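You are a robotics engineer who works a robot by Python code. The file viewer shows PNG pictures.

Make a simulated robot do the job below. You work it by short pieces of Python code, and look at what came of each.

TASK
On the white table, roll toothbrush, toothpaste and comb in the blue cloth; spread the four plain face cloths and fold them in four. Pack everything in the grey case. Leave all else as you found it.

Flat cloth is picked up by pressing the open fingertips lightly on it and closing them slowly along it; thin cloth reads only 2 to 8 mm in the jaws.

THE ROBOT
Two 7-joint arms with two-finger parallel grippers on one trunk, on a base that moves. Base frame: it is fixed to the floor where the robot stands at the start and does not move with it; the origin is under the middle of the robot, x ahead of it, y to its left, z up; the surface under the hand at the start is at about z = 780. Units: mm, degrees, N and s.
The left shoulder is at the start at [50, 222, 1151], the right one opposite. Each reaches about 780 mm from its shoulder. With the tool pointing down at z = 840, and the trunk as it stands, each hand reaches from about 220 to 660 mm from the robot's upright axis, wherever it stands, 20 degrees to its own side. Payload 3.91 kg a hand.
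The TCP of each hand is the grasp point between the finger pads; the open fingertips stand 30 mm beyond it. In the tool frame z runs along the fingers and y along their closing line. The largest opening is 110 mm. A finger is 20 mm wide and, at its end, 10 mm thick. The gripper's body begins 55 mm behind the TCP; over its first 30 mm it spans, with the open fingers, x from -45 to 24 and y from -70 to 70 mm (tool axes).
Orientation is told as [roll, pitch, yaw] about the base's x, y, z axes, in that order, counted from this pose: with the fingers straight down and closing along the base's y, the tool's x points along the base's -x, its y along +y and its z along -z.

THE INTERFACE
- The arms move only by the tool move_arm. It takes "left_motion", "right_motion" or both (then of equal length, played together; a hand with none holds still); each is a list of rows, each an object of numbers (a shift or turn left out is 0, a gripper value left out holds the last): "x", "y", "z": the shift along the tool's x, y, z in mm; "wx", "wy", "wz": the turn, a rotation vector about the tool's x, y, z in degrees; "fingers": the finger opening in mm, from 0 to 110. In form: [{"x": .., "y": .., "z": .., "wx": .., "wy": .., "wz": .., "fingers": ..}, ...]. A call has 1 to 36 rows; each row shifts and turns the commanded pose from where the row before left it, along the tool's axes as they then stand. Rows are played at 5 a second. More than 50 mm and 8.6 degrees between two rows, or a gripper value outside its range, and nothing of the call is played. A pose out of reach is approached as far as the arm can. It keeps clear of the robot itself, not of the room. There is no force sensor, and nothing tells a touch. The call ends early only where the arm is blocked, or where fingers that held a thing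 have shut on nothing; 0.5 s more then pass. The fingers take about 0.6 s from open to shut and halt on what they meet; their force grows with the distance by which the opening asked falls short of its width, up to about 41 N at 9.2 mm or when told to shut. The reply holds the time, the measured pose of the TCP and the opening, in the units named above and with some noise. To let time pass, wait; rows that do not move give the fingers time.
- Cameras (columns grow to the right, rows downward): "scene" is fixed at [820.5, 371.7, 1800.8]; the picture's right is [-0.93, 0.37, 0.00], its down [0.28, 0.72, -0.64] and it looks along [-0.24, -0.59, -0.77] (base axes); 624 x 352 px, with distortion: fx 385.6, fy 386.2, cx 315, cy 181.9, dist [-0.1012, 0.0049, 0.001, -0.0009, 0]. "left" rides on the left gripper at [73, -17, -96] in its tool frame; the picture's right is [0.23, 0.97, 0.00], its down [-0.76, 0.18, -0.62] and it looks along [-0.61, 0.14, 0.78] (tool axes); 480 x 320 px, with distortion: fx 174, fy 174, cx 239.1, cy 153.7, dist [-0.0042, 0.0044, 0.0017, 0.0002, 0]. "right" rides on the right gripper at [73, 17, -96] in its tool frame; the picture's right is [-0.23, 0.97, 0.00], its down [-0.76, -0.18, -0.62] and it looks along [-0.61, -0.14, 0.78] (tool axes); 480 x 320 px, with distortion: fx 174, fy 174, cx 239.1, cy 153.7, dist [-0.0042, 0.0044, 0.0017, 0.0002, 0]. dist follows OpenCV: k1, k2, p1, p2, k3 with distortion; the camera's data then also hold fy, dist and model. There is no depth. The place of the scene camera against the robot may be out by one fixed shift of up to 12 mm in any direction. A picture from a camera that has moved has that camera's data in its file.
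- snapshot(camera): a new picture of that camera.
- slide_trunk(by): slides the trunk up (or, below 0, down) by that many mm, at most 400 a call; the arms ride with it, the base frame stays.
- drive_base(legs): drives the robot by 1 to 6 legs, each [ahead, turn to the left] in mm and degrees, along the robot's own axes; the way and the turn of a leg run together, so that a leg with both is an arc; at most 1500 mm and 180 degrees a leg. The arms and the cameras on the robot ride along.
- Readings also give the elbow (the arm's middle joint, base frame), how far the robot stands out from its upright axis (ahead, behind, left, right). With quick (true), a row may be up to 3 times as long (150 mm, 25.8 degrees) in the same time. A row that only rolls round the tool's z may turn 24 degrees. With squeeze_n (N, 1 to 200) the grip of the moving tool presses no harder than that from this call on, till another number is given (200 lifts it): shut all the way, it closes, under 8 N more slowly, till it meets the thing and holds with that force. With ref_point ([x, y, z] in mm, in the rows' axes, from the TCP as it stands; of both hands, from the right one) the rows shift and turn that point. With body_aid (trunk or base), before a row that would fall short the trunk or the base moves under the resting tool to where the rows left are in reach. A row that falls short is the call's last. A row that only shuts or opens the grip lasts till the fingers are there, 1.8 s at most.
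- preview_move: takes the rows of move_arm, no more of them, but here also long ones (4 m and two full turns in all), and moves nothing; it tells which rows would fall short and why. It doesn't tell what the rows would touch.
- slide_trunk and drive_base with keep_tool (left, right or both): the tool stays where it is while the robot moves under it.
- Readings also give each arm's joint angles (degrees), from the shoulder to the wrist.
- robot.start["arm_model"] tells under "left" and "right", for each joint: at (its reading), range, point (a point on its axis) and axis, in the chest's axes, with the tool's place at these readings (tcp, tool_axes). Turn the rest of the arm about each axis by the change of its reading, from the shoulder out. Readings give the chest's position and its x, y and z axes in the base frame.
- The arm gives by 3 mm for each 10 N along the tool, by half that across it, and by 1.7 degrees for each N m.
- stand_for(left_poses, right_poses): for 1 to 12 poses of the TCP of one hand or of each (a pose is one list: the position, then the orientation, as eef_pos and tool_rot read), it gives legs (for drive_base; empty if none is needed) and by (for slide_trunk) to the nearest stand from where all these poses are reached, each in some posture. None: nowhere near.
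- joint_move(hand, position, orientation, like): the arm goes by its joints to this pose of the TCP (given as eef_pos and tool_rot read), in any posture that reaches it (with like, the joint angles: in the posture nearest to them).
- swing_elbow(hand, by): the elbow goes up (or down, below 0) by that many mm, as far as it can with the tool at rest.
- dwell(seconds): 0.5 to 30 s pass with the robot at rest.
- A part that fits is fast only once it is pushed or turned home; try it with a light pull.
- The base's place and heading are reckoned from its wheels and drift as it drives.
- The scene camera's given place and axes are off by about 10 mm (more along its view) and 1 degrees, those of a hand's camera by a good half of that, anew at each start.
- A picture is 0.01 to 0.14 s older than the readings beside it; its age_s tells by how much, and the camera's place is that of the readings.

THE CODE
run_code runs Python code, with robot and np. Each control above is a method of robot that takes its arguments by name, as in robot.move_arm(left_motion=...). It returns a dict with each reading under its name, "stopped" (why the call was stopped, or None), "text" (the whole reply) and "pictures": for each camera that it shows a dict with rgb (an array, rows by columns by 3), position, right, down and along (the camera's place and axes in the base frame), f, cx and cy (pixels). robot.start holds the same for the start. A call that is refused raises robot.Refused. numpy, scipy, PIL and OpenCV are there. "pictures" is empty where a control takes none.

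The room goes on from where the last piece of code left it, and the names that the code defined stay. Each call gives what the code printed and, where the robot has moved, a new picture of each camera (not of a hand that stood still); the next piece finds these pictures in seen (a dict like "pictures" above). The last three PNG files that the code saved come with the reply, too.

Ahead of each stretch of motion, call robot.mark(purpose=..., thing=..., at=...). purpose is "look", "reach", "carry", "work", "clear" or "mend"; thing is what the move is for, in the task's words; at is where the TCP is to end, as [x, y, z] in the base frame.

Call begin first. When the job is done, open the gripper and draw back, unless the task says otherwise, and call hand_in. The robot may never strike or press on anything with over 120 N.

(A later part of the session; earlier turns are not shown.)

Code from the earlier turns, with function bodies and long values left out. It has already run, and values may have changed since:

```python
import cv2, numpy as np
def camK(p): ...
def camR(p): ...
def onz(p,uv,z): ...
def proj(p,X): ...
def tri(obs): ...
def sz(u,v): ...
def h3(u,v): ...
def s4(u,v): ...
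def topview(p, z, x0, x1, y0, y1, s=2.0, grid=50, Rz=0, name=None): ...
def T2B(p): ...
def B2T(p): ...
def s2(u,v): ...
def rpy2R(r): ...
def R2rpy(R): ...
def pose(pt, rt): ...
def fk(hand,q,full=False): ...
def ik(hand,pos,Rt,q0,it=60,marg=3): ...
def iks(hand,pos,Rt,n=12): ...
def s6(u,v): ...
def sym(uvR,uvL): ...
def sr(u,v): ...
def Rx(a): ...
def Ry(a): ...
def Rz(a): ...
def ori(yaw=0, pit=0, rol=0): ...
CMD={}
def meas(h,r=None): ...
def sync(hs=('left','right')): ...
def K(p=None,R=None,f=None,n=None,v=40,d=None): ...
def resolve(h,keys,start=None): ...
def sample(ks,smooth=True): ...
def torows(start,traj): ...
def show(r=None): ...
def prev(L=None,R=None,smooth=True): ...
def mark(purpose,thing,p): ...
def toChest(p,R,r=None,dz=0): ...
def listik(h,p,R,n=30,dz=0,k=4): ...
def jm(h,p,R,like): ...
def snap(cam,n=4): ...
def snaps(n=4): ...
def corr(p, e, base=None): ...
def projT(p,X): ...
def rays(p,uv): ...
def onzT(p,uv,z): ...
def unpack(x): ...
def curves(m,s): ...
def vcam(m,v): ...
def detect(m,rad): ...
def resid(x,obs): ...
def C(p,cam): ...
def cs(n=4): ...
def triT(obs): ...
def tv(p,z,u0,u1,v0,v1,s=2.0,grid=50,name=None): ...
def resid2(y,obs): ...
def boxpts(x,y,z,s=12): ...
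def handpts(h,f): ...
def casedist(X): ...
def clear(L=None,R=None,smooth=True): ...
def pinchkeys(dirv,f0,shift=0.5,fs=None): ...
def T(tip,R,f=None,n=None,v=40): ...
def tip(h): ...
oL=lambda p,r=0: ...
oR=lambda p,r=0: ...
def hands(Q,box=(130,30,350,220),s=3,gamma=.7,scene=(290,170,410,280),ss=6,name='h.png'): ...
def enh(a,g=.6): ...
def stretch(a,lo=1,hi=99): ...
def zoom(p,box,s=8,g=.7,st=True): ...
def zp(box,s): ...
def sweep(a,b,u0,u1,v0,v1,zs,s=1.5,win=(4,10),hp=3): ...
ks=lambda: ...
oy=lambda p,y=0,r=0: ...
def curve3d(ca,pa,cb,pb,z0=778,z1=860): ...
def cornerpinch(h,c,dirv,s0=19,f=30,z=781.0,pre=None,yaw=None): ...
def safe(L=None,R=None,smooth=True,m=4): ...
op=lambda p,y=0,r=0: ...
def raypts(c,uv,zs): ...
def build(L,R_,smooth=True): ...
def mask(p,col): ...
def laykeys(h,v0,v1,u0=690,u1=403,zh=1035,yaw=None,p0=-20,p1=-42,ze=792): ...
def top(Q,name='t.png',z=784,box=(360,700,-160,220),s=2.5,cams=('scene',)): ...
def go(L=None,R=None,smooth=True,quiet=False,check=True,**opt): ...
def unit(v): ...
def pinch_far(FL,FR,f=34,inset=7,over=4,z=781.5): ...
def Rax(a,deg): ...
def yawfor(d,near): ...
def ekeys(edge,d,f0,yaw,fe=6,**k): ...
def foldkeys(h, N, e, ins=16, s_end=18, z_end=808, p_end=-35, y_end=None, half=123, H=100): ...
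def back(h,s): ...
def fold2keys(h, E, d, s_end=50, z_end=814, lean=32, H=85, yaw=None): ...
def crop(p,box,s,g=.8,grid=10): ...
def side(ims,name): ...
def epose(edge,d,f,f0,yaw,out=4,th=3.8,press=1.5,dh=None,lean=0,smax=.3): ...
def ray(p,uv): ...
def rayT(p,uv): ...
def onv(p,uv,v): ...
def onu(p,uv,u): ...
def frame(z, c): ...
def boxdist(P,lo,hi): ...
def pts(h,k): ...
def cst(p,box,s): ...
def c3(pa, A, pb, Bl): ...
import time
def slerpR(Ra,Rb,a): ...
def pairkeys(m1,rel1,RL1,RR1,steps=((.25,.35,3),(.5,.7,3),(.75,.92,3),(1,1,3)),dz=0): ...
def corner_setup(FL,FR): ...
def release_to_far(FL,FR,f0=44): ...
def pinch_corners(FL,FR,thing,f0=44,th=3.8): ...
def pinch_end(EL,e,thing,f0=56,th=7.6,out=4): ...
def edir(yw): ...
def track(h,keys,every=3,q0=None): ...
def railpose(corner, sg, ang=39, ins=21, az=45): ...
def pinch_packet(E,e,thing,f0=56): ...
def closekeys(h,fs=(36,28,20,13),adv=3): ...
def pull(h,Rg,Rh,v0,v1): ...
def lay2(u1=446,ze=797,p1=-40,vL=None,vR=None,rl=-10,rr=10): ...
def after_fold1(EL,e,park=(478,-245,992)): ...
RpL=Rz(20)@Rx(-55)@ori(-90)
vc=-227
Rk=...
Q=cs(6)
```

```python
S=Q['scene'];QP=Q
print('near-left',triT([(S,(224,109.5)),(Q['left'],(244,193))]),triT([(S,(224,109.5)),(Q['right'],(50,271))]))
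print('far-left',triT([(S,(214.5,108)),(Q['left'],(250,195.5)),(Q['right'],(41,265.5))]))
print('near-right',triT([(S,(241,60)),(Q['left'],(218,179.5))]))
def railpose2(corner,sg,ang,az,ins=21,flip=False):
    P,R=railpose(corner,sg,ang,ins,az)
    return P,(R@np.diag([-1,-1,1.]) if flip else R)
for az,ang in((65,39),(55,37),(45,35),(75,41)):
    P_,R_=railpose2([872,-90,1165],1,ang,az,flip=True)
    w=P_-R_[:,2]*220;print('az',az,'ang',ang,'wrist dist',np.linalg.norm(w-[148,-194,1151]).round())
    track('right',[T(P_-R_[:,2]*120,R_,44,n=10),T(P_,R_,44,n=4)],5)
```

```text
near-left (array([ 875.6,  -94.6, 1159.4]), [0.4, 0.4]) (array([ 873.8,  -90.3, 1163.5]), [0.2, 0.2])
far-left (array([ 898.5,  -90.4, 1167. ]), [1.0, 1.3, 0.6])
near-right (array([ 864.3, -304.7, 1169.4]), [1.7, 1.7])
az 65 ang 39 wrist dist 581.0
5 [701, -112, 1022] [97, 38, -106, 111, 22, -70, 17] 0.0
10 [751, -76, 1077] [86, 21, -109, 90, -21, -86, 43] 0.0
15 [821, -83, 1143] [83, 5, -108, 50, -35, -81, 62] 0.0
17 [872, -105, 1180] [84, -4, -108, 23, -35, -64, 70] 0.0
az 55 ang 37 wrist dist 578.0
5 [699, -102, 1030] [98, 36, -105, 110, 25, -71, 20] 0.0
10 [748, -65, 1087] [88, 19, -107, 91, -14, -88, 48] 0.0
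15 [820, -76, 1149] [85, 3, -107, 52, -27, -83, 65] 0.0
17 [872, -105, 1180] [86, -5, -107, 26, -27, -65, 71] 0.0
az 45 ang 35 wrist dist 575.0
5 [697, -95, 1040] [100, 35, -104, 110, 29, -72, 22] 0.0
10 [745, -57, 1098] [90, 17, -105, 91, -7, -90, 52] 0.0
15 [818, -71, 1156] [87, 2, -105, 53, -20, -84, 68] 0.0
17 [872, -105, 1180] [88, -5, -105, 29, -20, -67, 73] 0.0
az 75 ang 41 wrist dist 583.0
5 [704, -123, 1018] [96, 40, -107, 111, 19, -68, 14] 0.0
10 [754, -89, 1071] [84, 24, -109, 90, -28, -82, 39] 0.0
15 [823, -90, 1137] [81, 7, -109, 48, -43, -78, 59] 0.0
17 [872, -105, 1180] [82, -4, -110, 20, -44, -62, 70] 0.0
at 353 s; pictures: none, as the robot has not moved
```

```python
sync(('right',))
Pp,Rp=railpose2([874,-91,1162],1,37,55,flip=True)
Rh=op(-12,0,-18)
Rk=[T(Pp-Rp[:,2]*130,Rp,44,n=12),T(Pp-Rp[:,2]*55,Rp,44,n=3)]
pullP=[T([812,-92,1185],slerpR(Rp,Rh,.18),n=4),T([735,-62,1205],slerpR(Rp,Rh,.45),n=5),T([660,-35,1200],slerpR(Rp,Rh,.75),n=5),T([605,-20,1122],Rh,n=6)]
track('right',Rk+[T(Pp,Rp,44,n=4)]+pullP,3)
safe(None,Rk);prev(None,Rk+[T(Pp,Rp,44,n=4)])
mark('reach','purple face cloth',T(Pp,Rp)['p'])
go(None,Rk)
Q=cs(6)
print(projT(Q['right'],[[874,-91,1162],[898.5,-90.4,1167]]))
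side([crop(Q['right'],(150,30,330,180),6,g=.6)],'a.png')
```

```text
3 [681, -127, 1009] [102, 41, -105, 110, 45, -66, 4] 0.0
6 [706, -85, 1037] [95, 32, -106, 109, 14, -77, 29] 0.0
9 [735, -65, 1071] [89, 21, -108, 96, -10, -87, 45] 0.0
12 [765, -61, 1106] [84, 9, -109, 71, -26, -94, 59] 0.0
15 [819, -81, 1143] [85, 4, -107, 52, -27, -83, 66] 0.0
18 [863, -101, 1167] [85, -2, -107, 32, -27, -69, 70] 0.0
21 [863, -104, 1180] [88, 0, -103, 40, -21, -70, 63] 0.001
24 [808, -91, 1186] [92, 8, -95, 65, -7, -86, 48] 0.0
27 [762, -73, 1200] [96, 7, -85, 73, 8, -99, 38] 0.0
30 [717, -55, 1205] [98, 2, -75, 72, 20, -111, 34] 0.0
33 [671, -39, 1202] [113, 1, -86, 67, 57, -112, 45] 0.0
36 [638, -29, 1186] [118, 1, -90, 64, 78, -112, 50] 0.0
39 [612, -21, 1141] [115, 3, -89, 66, 88, -112, 55] 0.0
40 [605, -20, 1122] [112, 4, -88, 67, 90, -111, 57] 0.0
clear {'right case': 89.1, 'right tip-table': 197.0, 'right body-table': 156.8, 'hands': 192.2}
rows 20 max step 27.2
every row is in reach
left [ 610.4  308.4 1003.3] err [-1.2  0.3  1.1] [ 0.1 -0.2  0. ] gap 29.2 q [76.7, 68.8, -79.2, 85.8, 134.9, -58.9, -68.5]
right [ 806.6  -75.9 1135.8] err [0.4 0.6 0.9] [-0.1 -0.2 -0.1] gap 42.1 q [84.6, 2.7, -105.7, 47.9, -28.2, -79.6, 65.9]
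t 356.5 chest [  98.4   28.4 1149.5] stopped None
[[253.58319584 104.42364556]
 [263.20076364  97.1073984 ]]
at 356 s; pictures: scene, right, a.png
```

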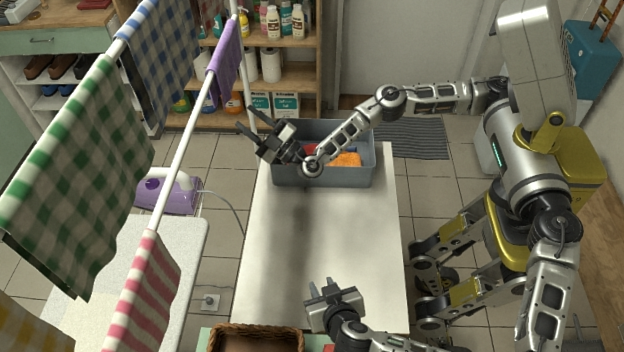

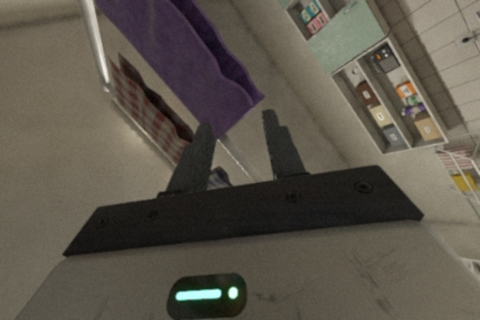

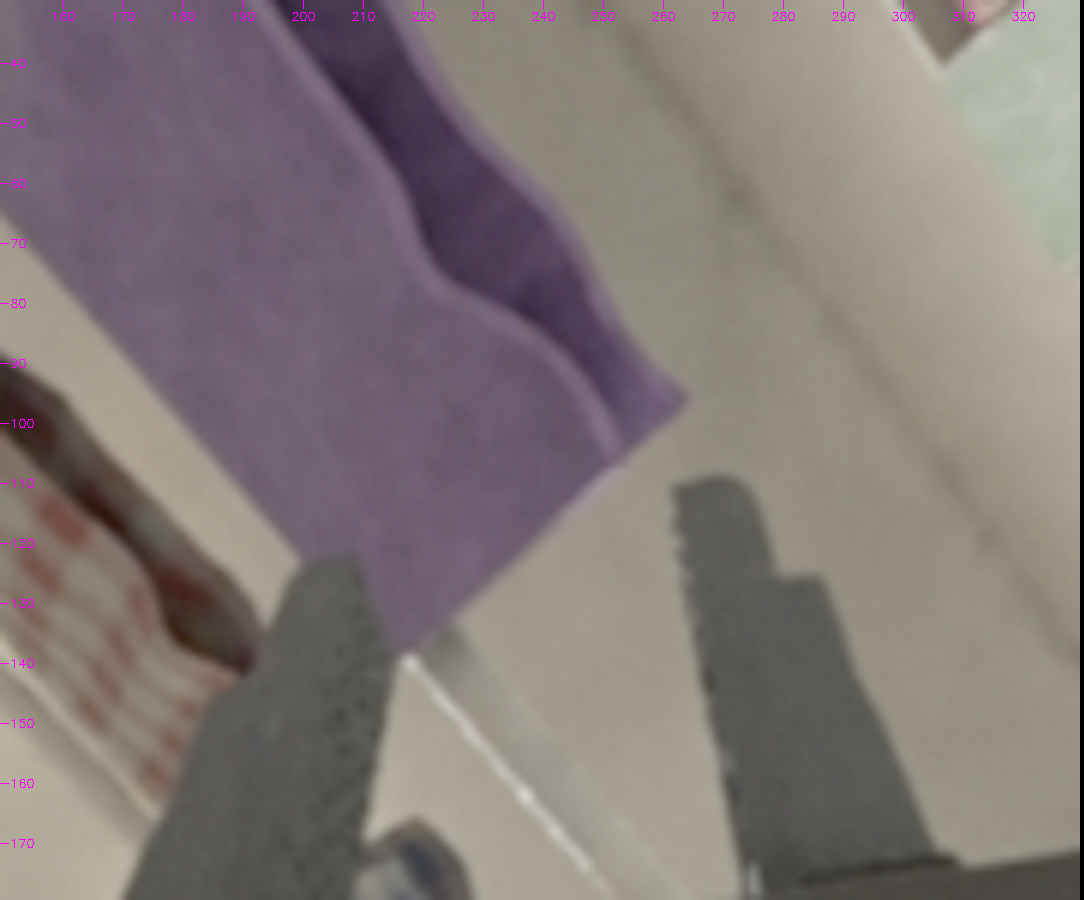

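```python
Cp,er=triT([(S,(224,109.5)),(QP['right'],(50,271)),(Q['right'],(252.5,107))]);print(Cp,er)
Pp,Rp=railpose2(Cp,1,37,55,ins=21,flip=True);print(((Cp-Pp)@Rp).round(1))
go(None,[T(Pp,Rp,44,n=5)])
Q=cs(4)
side([crop(Q['right'],(150,40,330,190),6,g=.6),crop(Q['scene'],(195,60,275,150),9)],'a.png')
```

```text
[ 873.4  -90.  1164. ] [0.3, 0.7, 0.7]
[ -3.6  16.5 -12.4]
left [ 610.3  308.2 1003.3] err [-1.3  0.1  1.1] [ 0.1 -0.2  0. ] gap 29.2 q [76.7, 68.8, -79.2, 85.8, 134.9, -58.9, -68.5]
right [ 849.2  -93.9 1164. ] err [-0.3  0.6 -0.1] [-0.1 -0.1 -0.1] gap 42.1 q [84.9, -5.5, -104.8, 24.3, -29.2, -64.4, 71.4]
t 357.8 chest [  98.5   28.3 1149.5] stopped None
at 358 s; pictures: scene, right, a.png
```

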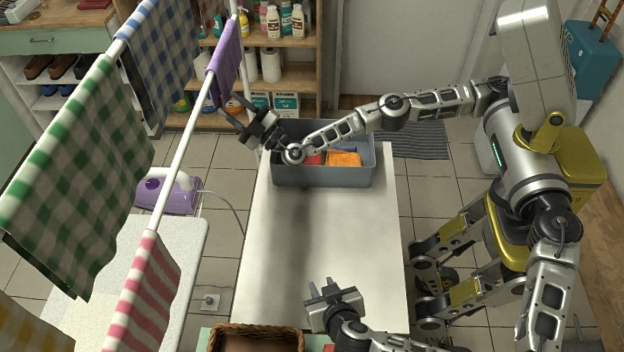

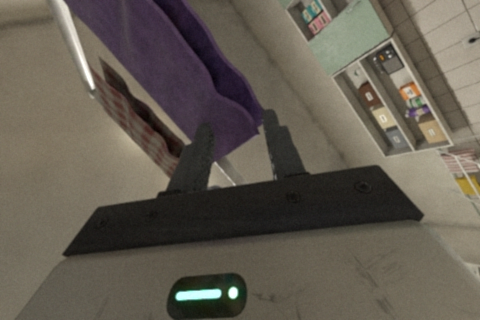

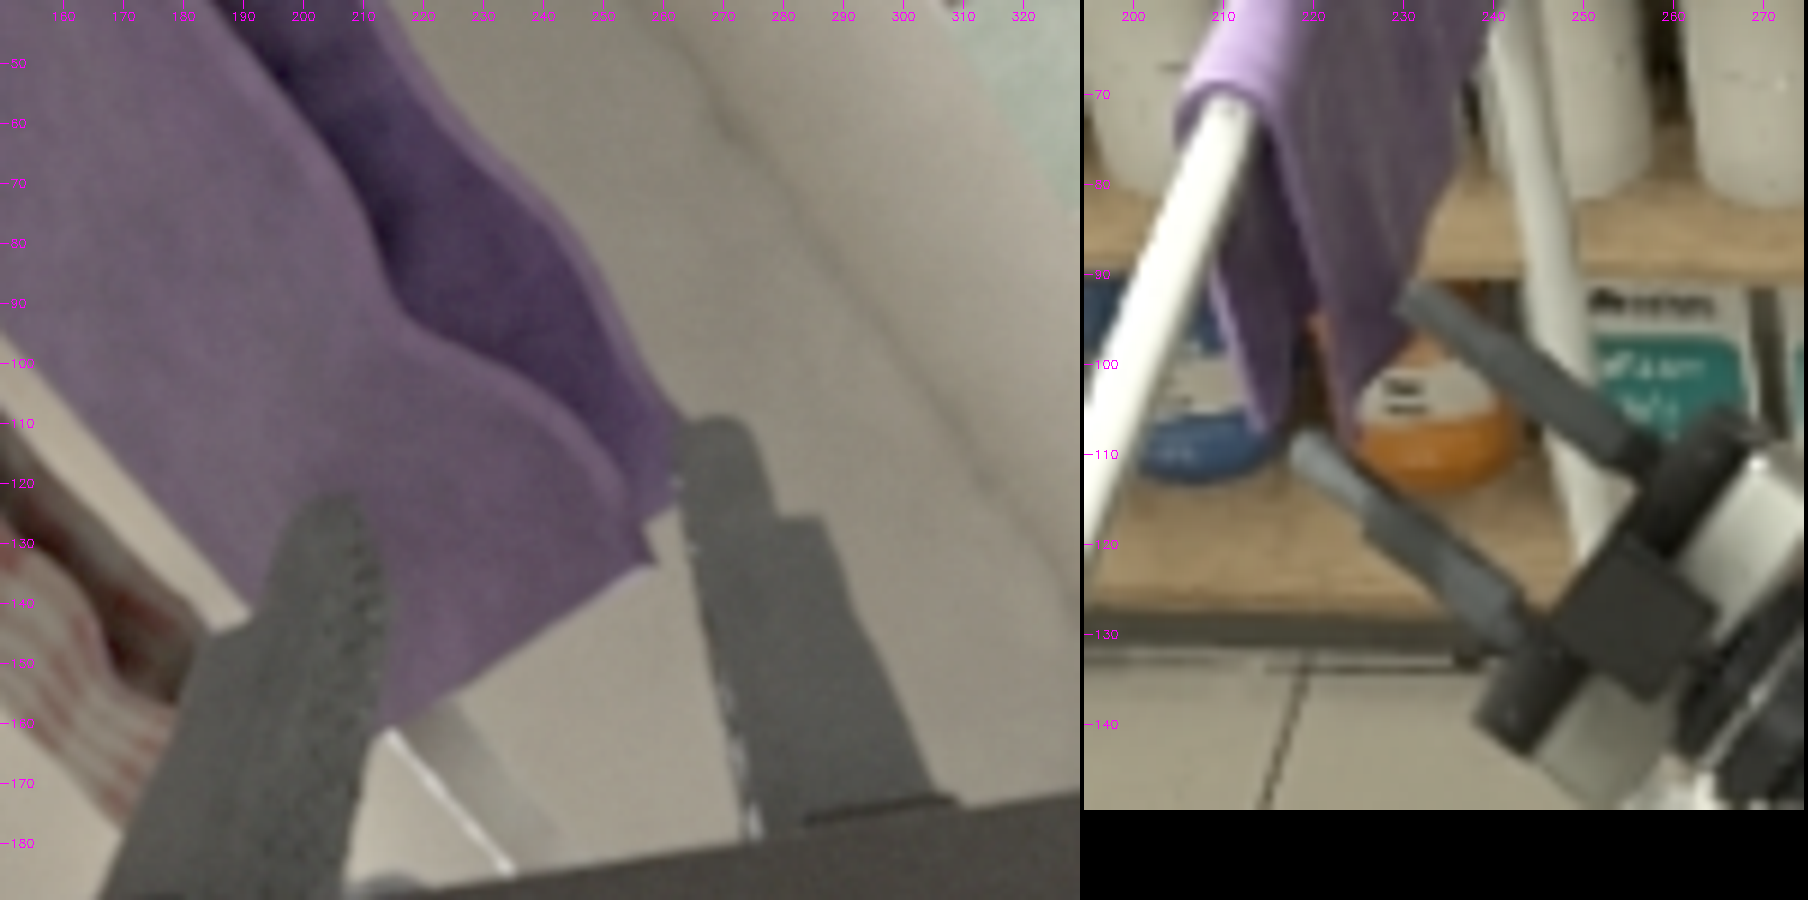

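```python
mark('work','purple face cloth',CMD['right'][0])
go(None,closekeys('right',adv=3),smooth=False)
Q=cs(4)
side([crop(Q['right'],(150,40,330,190),6,g=.6),crop(Q['scene'],(195,60,275,150),9)],'a.png')
Rh=op(-16,0,-14)
pullP=[T([812,-92,1185],slerpR(Rp,Rh,.16),n=4),T([735,-68,1200],slerpR(Rp,Rh,.40),n=5),T([665,-52,1190],slerpR(Rp,Rh,.70),n=5),T([610,-40,1122],Rh,n=6)]
track('right',pullP,2);prev(None,pullP)
```

```text
left [ 610.3  308.2 1003.2] err [-1.3  0.1  1. ] [ 0.1 -0.2  0. ] gap 29.2 q [76.7, 68.8, -79.2, 85.8, 134.9, -59.0, -68.5]
right [ 852.5  -95.2 1166.3] err [0.6 0.4 0.8] [ 0.  -0.1 -0.1] gap 2.9 q [84.7, -7.1, -104.8, 20.6, -29.5, -62.5, 72.4]
t 360.6 chest [  98.5   28.3 1149.5] stopped None
2 [844, -100, 1182] [88, 5, -99, 51, -21, -76, 58] 0.0
4 [812, -92, 1185] [90, 9, -94, 65, -13, -84, 50] 0.0
6 [781, -82, 1192] [92, 10, -88, 74, -3, -92, 43] 0.0
8 [750, -72, 1199] [94, 9, -82, 79, 5, -100, 38] 0.0
10 [720, -64, 1198] [95, 7, -75, 80, 14, -108, 36] 0.0
12 [691, -58, 1194] [106, 8, -83, 80, 40, -110, 46] 0.0
14 [665, -52, 1190] [111, 8, -83, 78, 56, -112, 49] 0.0
16 [644, -48, 1178] [113, 8, -84, 76, 68, -112, 53] 0.0
18 [625, -43, 1153] [112, 10, -83, 76, 77, -111, 56] 0.0
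20 [610, -40, 1122] [108, 11, -81, 76, 83, -112, 59] 0.0
rows 20 max step 18.0
every row is in reach
at 361 s; pictures: scene, right, a.png
```

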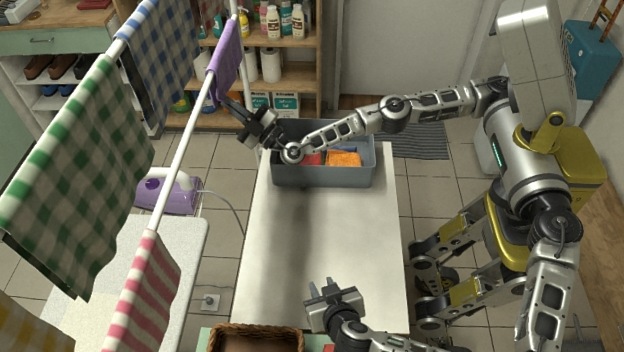

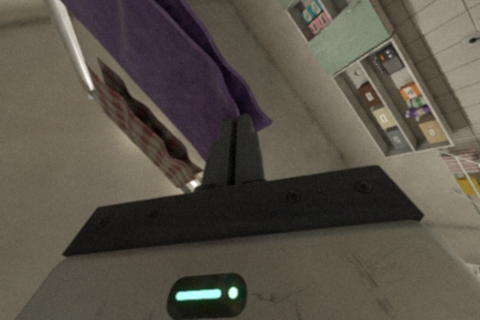

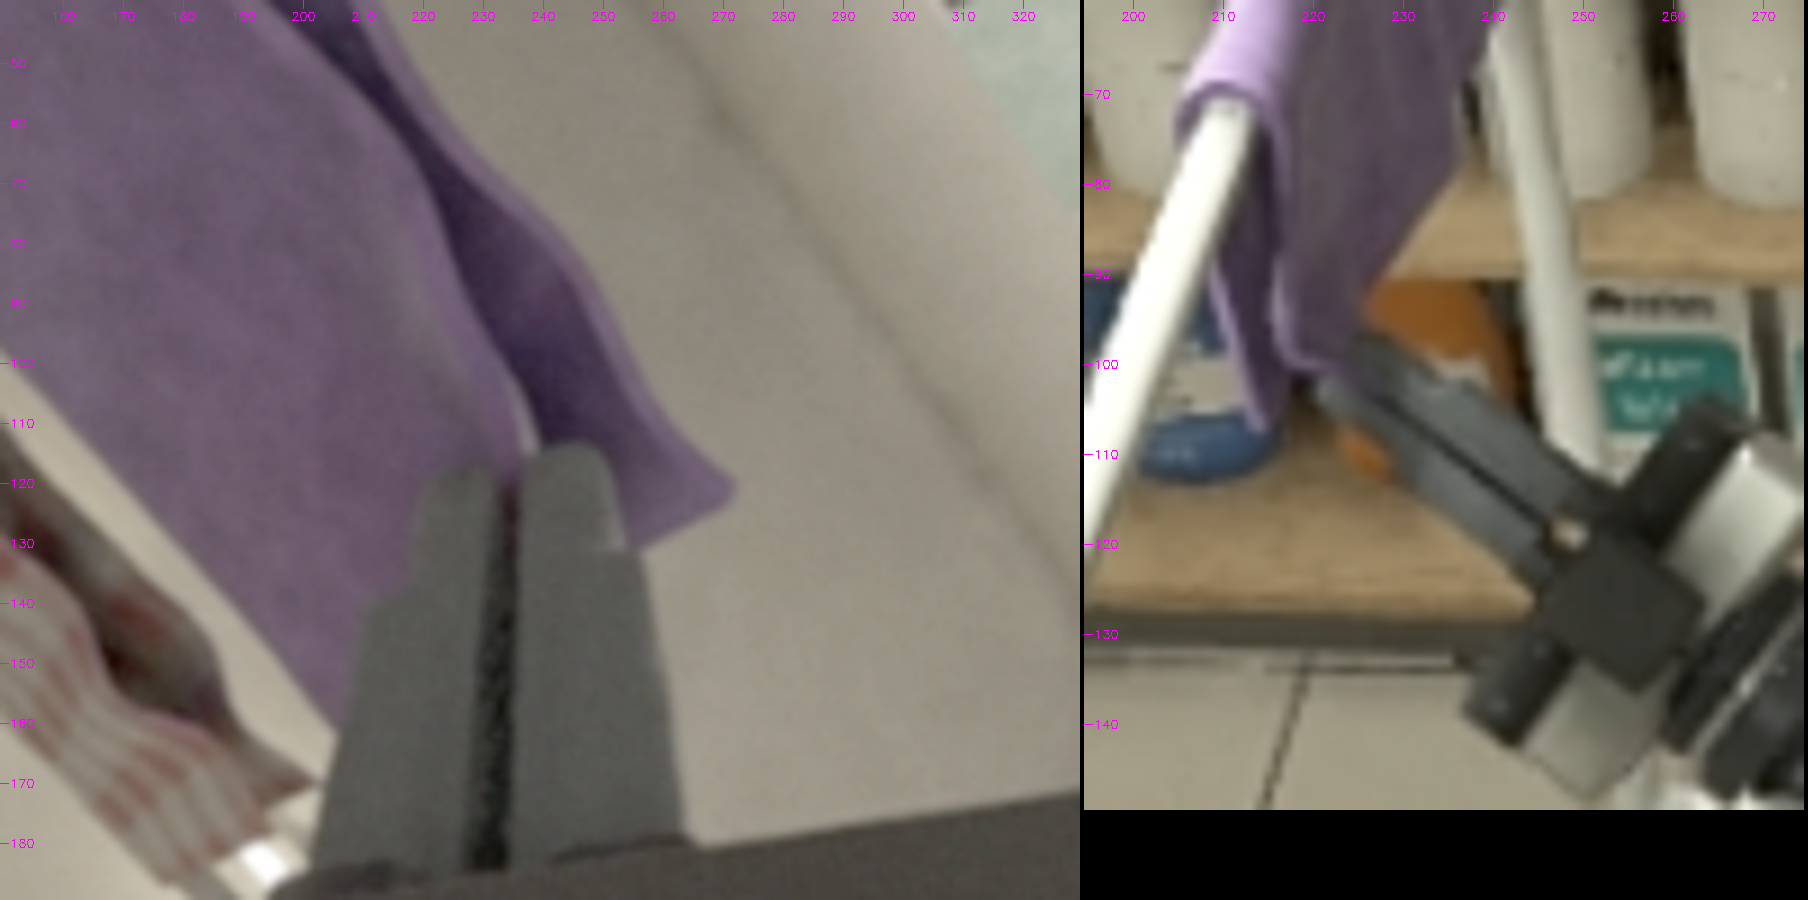

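```python
Rh=op(-20,0,-13)
pullP=[T([812,-92,1183],slerpR(Rp,Rh,.16),n=4),T([735,-70,1195],slerpR(Rp,Rh,.40),n=5),T([665,-52,1182],slerpR(Rp,Rh,.68),n=6),T([612,-40,1150],slerpR(Rp,Rh,.92),n=5),T([605,-38,1116],Rh,n=4),K(n=3)]
Lk=[K(n=18),T([620,235,965],RpL,30,n=6)]
safe(Lk,pullP);prev(Lk,pullP)
mark('carry','purple face cloth',pullP[-2]['p'])
go(Lk,pullP)
time.sleep(2)
Q=cs(3)
side([crop(Q['left'],(100,0,400,220),3,g=.7,grid=20),crop(Q['right'],(100,0,400,220),3,g=.7,grid=20)],'a.png')
side([crop(Q['scene'],(240,100,400,300),5,grid=20)],'b.png')
```

```text
clear {'left case': 382.4, 'left tip-table': 176.8, 'left body-table': 172.6, 'right case': 152.4, 'right tip-table': 330.1, 'right body-table': 236.5, 'hands': 236.1}
rows 27 max step 18.1
every row is in reach
left [610.6 258.  983.3] err [-1.  -0.1  1.1] [ 0.2 -0.2  0. ] gap 29.2 q [75.4, 65.5, -81.4, 91.1, 131.1, -50.7, -63.6]
right [ 594.8  -31.7 1143.6] err [ 0.  -0.   0.1] [-0.1 -0.2  0.1] gap 2.9 q [110.6, 14.4, -85.8, 83.4, 84.9, -105.3, 63.1]
t 366.6 chest [  98.5   28.2 1150.3] stopped None
at 369 s; pictures: scene, right, left, a.png, b.png
```

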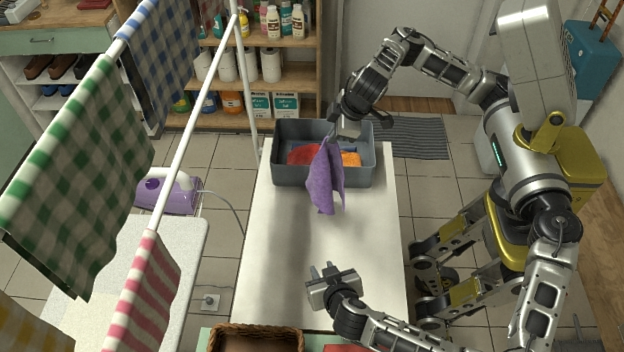

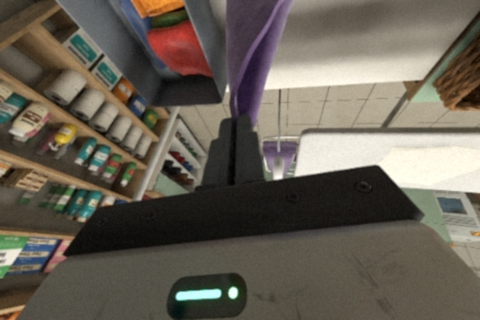

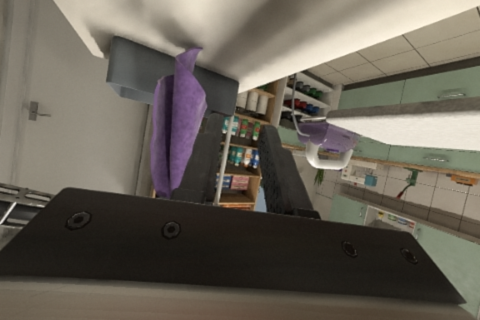

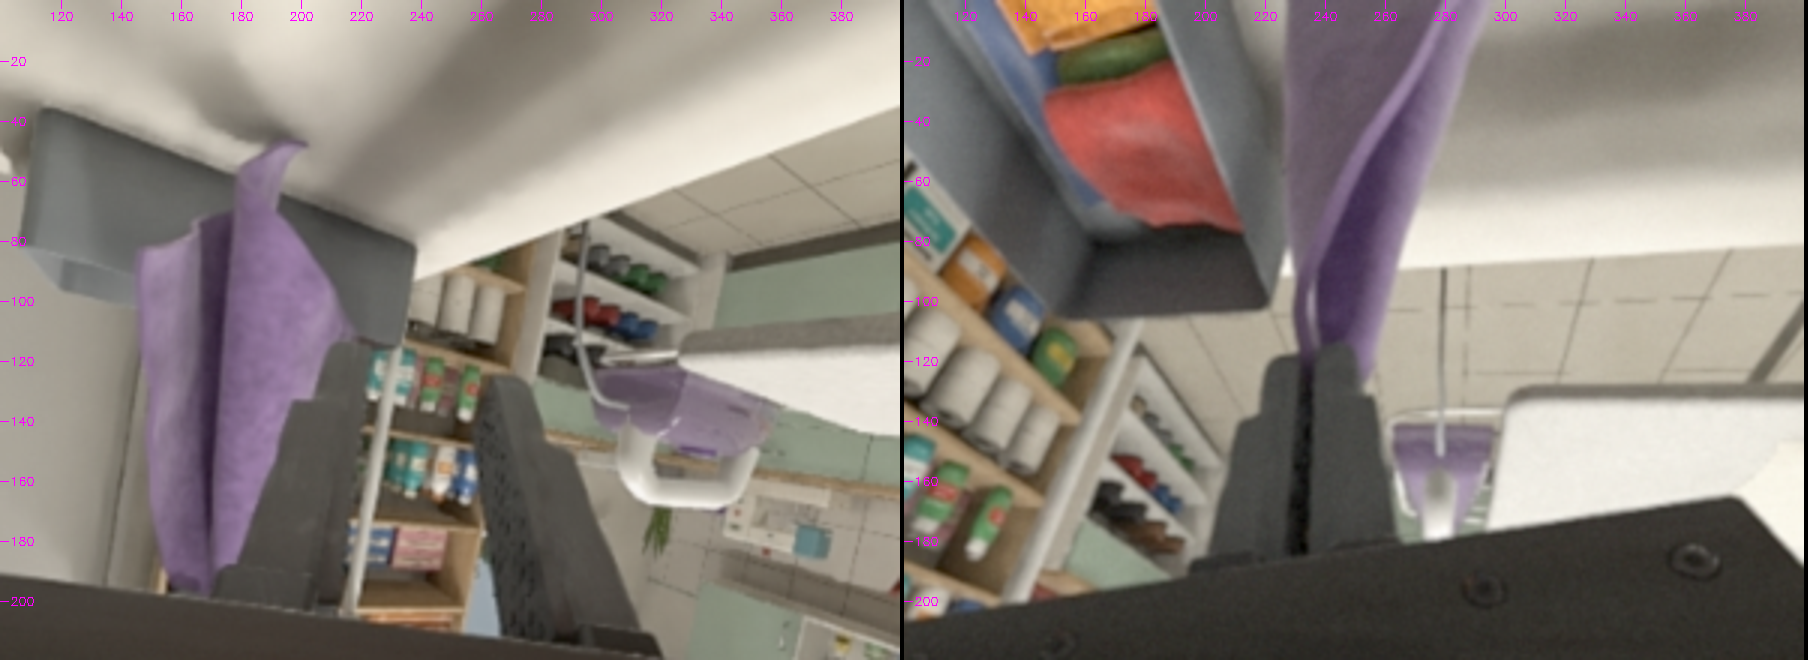

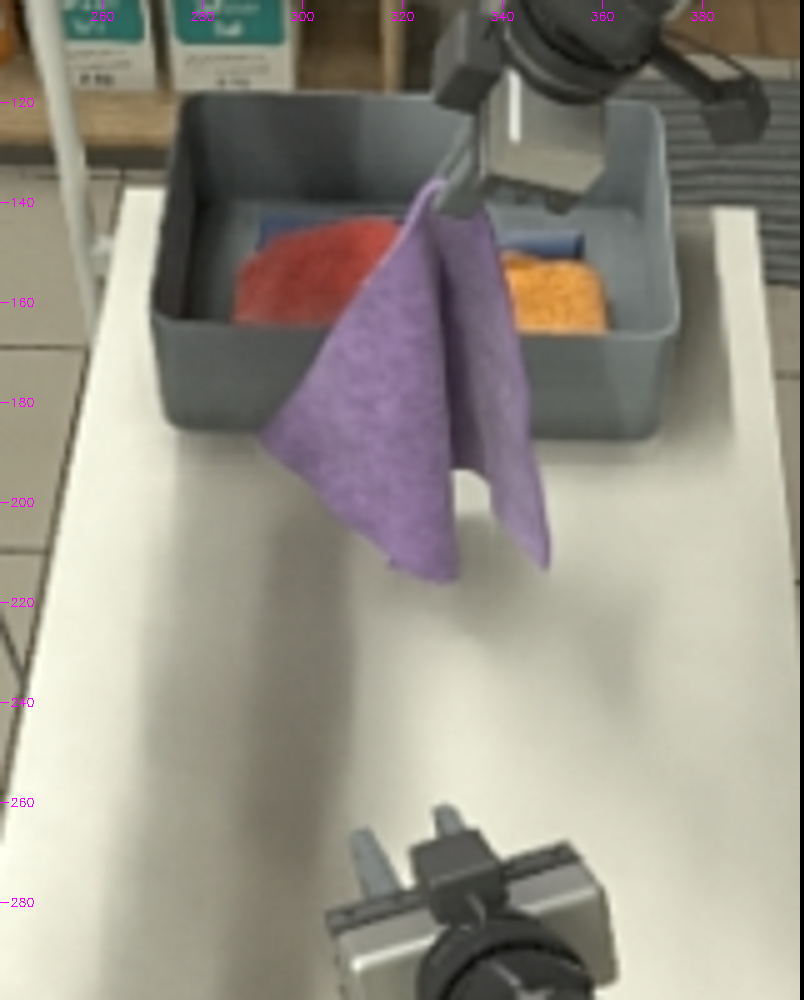

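```python
Q=cs(3)
print(triT([(Q['scene'],(292,187)),(Q['left'],(218,114))]))
RR=Rz(85)@Rh
Rk=[K(d=[0,0,8],n=1),T([612,-50,1122],RR,n=11),K(d=[0,0,-10],n=2),K(n=3)]
safe(None,Rk);prev(None,Rk)
mark('work','purple face cloth',Rk[1]['p'])
go(None,Rk)
time.sleep(2)
Q=cs(3)
side([crop(Q['left'],(120,20,300,200),5,g=.7),crop(Q['right'],(180,0,380,200),4,g=.7,grid=20)],'a.png')
side([crop(Q['scene'],(270,110,380,260),7)],'b.png')
```

```text
(array([705.2, -47.4, 913.8]), [5.2, 5.2])
clear {'right case': 236.4, 'right tip-table': 326.1, 'right body-table': 389.0, 'hands': 271.3}
rows 17 max step 8.0
every row is in reach
left [610.7 258.2 983.4] err [-0.9  0.1  1.2] [ 0.1 -0.2  0. ] gap 29.2 q [75.4, 65.5, -81.4, 91.1, 131.1, -50.7, -63.6]
right [ 605.5  -59.7 1139.6] err [ 0.7 -0.   0.1] [ 0.2  0.  -0.1] gap 2.9 q [100.8, 32.1, -74.3, 87.8, 97.0, -87.7, -29.3]
t 375.9 chest [  98.5   28.3 1150.5] stopped None
at 378 s; pictures: scene, right, a.png, b.png
```

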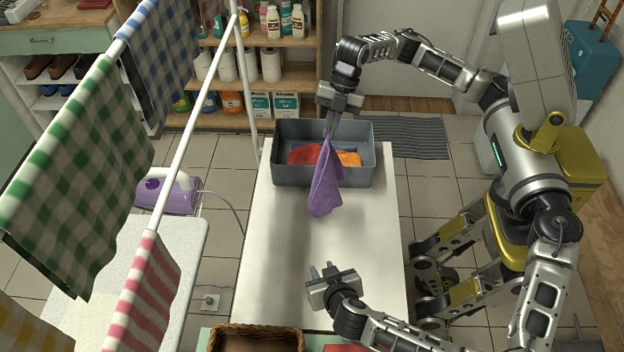

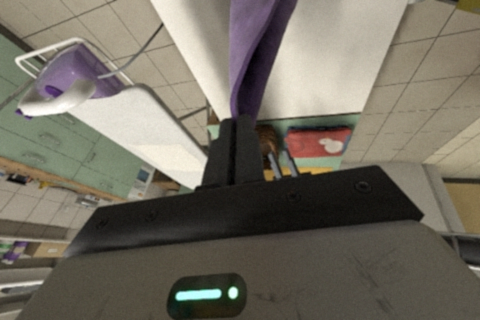

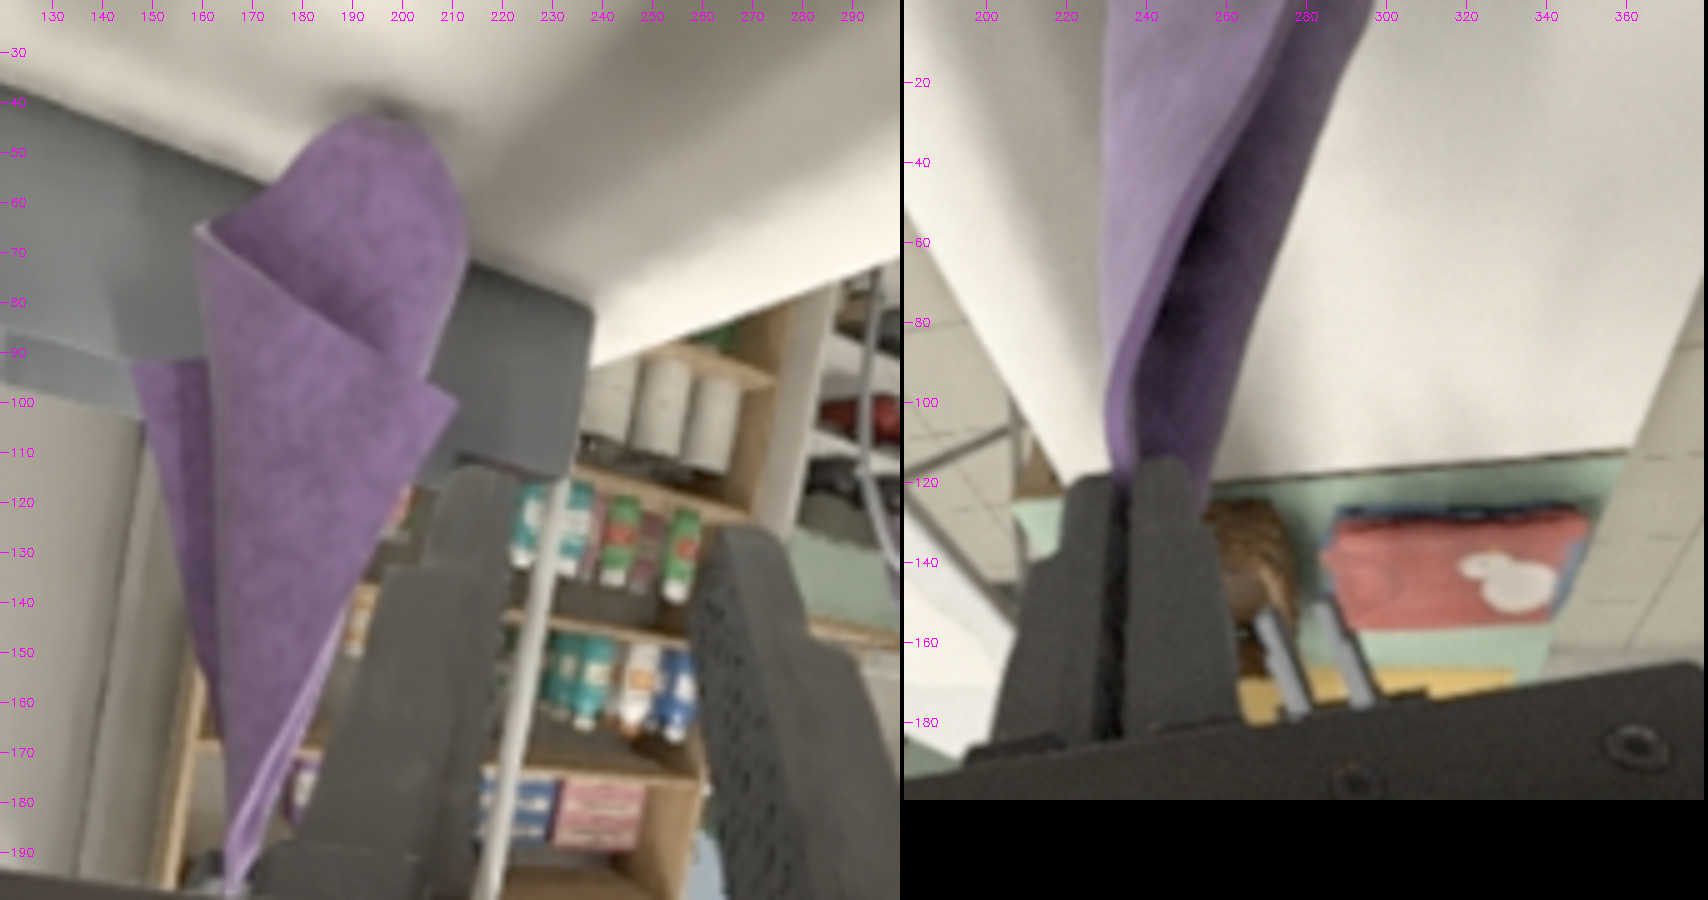

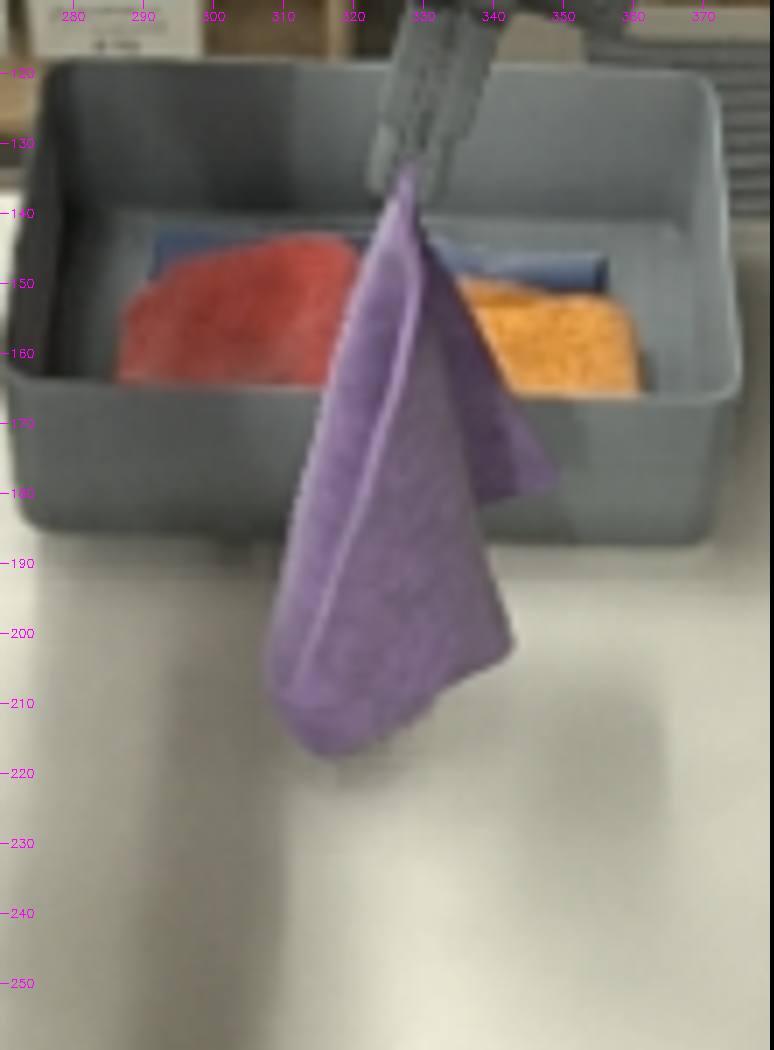

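```python
W,er=triT([(Q['left'],(211,100)),(Q['scene'],(312,207.5))]);print(W,er,np.linalg.norm(W-tip('right')))
F_,er=triT([(Q['left'],(159,65)),(Q['scene'],(343,201))]);print(F_,er)
E1=c3(Q['left'],[(205,109),(200,119),(194,131),(188,143)],Q['scene'],[(312,207.5),(316,194),(320,183),(324,171),(328,158),(329,148)])
side([crop(Q['scene'],(300,175,350,225),16,g=1.0,grid=5),crop(Q['left'],(150,55,225,130),11,g=.7,grid=5)],'a.png')
```

```text
[652.2  20.9 903.8] [4.0, 4.0] 223.58463721821323
[558.8 -46.5 850.5] [1.0, 1.0]
(205, 109) [646.3  25.8 923.3] [0.1, 0.1]
(200, 119) [641.5  20.7 943.2] [0.0, 0.0]
(194, 131) [635.6  13.8 967.7] [0.2, 0.2]
(188, 143) [629.1   9.5 992.7] [0.2, 0.2]
at 378 s; pictures: a.png
```

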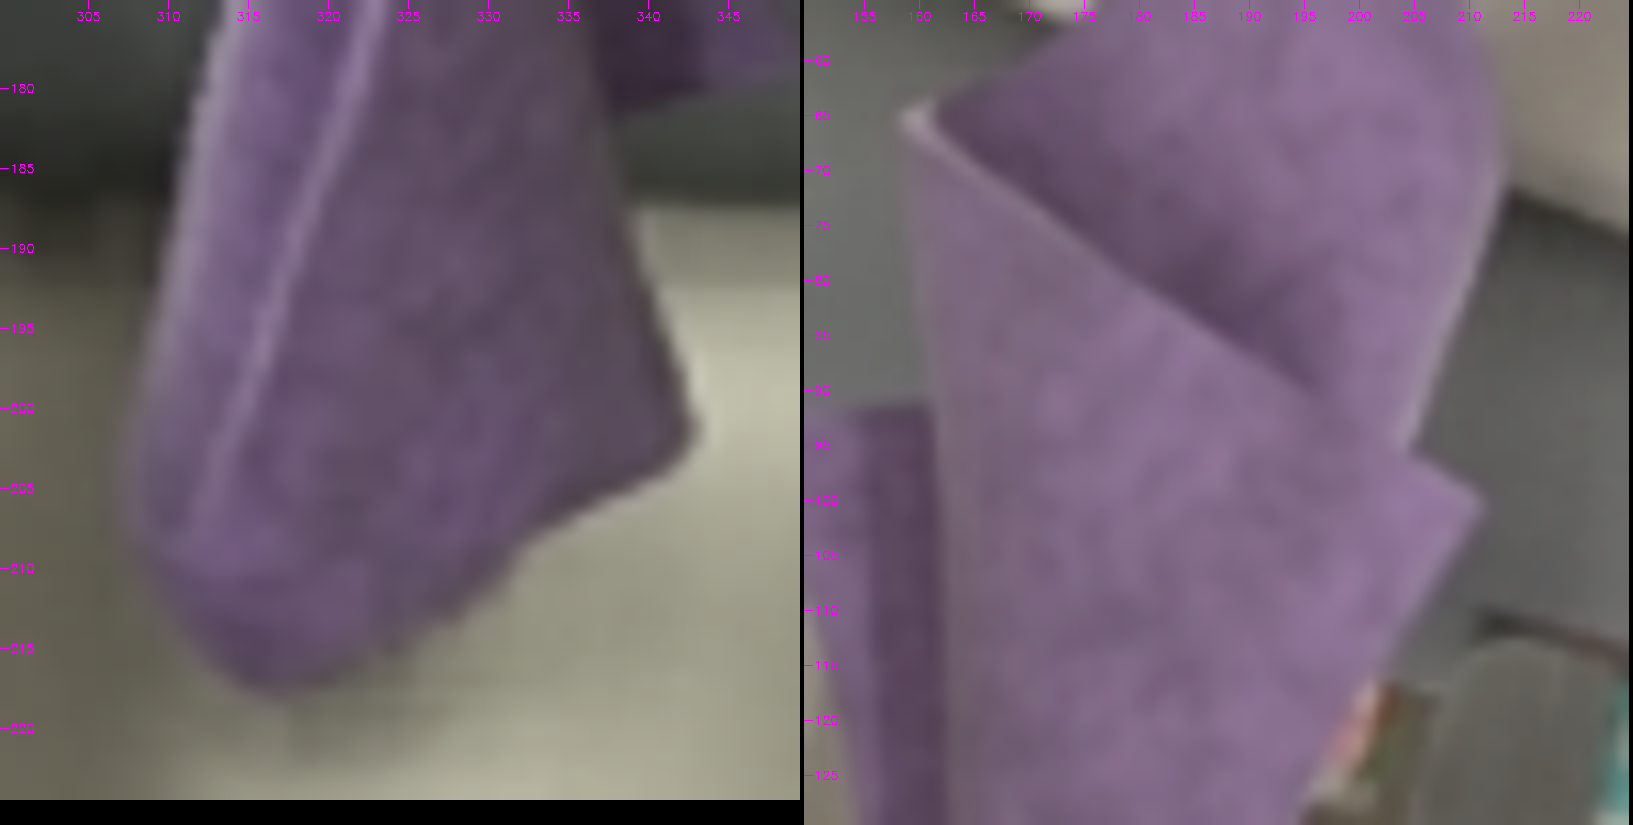

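```python
W,er=triT([(Q['left'],(211,100)),(Q['scene'],(310.7,210))]);print(W,er,np.linalg.norm(W-tip('right')))
RR=Rz(55)@CMD['right'][1]
RpL2=Rz(12)@Rx(-64)@ori(-90)
Rk=[K(d=[0,0,10],n=1),T([625,-35,1124],RR,n=8),K(d=[0,0,-10],n=2),K(n=3)]
Lk=[K(n=3),T([585,165,945],RpL2,30,n=8)]
safe(Lk,Rk);prev(Lk,Rk)
mark('reach','purple face cloth',Lk[1]['p'])
go(Lk,Rk)
time.sleep(2)
Q=cs(3)
side([crop(Q['left'],(150,10,310,190),5,g=.7),crop(Q['right'],(200,0,380,160),4,g=.7,grid=20)],'a.png')
side([crop(Q['scene'],(280,120,380,260),8)],'b.png')
```

```text
[652.7  29.1 904.8] [1.1, 1.1] 225.48866933839497
clear {'left case': 314.3, 'left tip-table': 156.0, 'left body-table': 129.6, 'right case': 242.1, 'right tip-table': 328.1, 'right body-table': 391.0, 'hands': 249.5}
rows 14 max step 16.2
every row is in reach
left [578.5 191.1 959.2] err [-0.9 -0.3  1. ] [-0.1 -0.1 -0.1] gap 29.2 q [66.5, 61.9, -79.3, 95.9, 140.1, -44.8, -76.1]
right [ 629.   -46.1 1141.6] err [0.2 0.3 0.1] [-0.1  0.1 -0.2] gap 2.9 q [98.8, 16.9, -69.6, 55.1, 106.6, -104.1, -96.5]
t 384.2 chest [  98.5   28.2 1150.6] stopped None
at 387 s; pictures: scene, right, left, a.png, b.png
```

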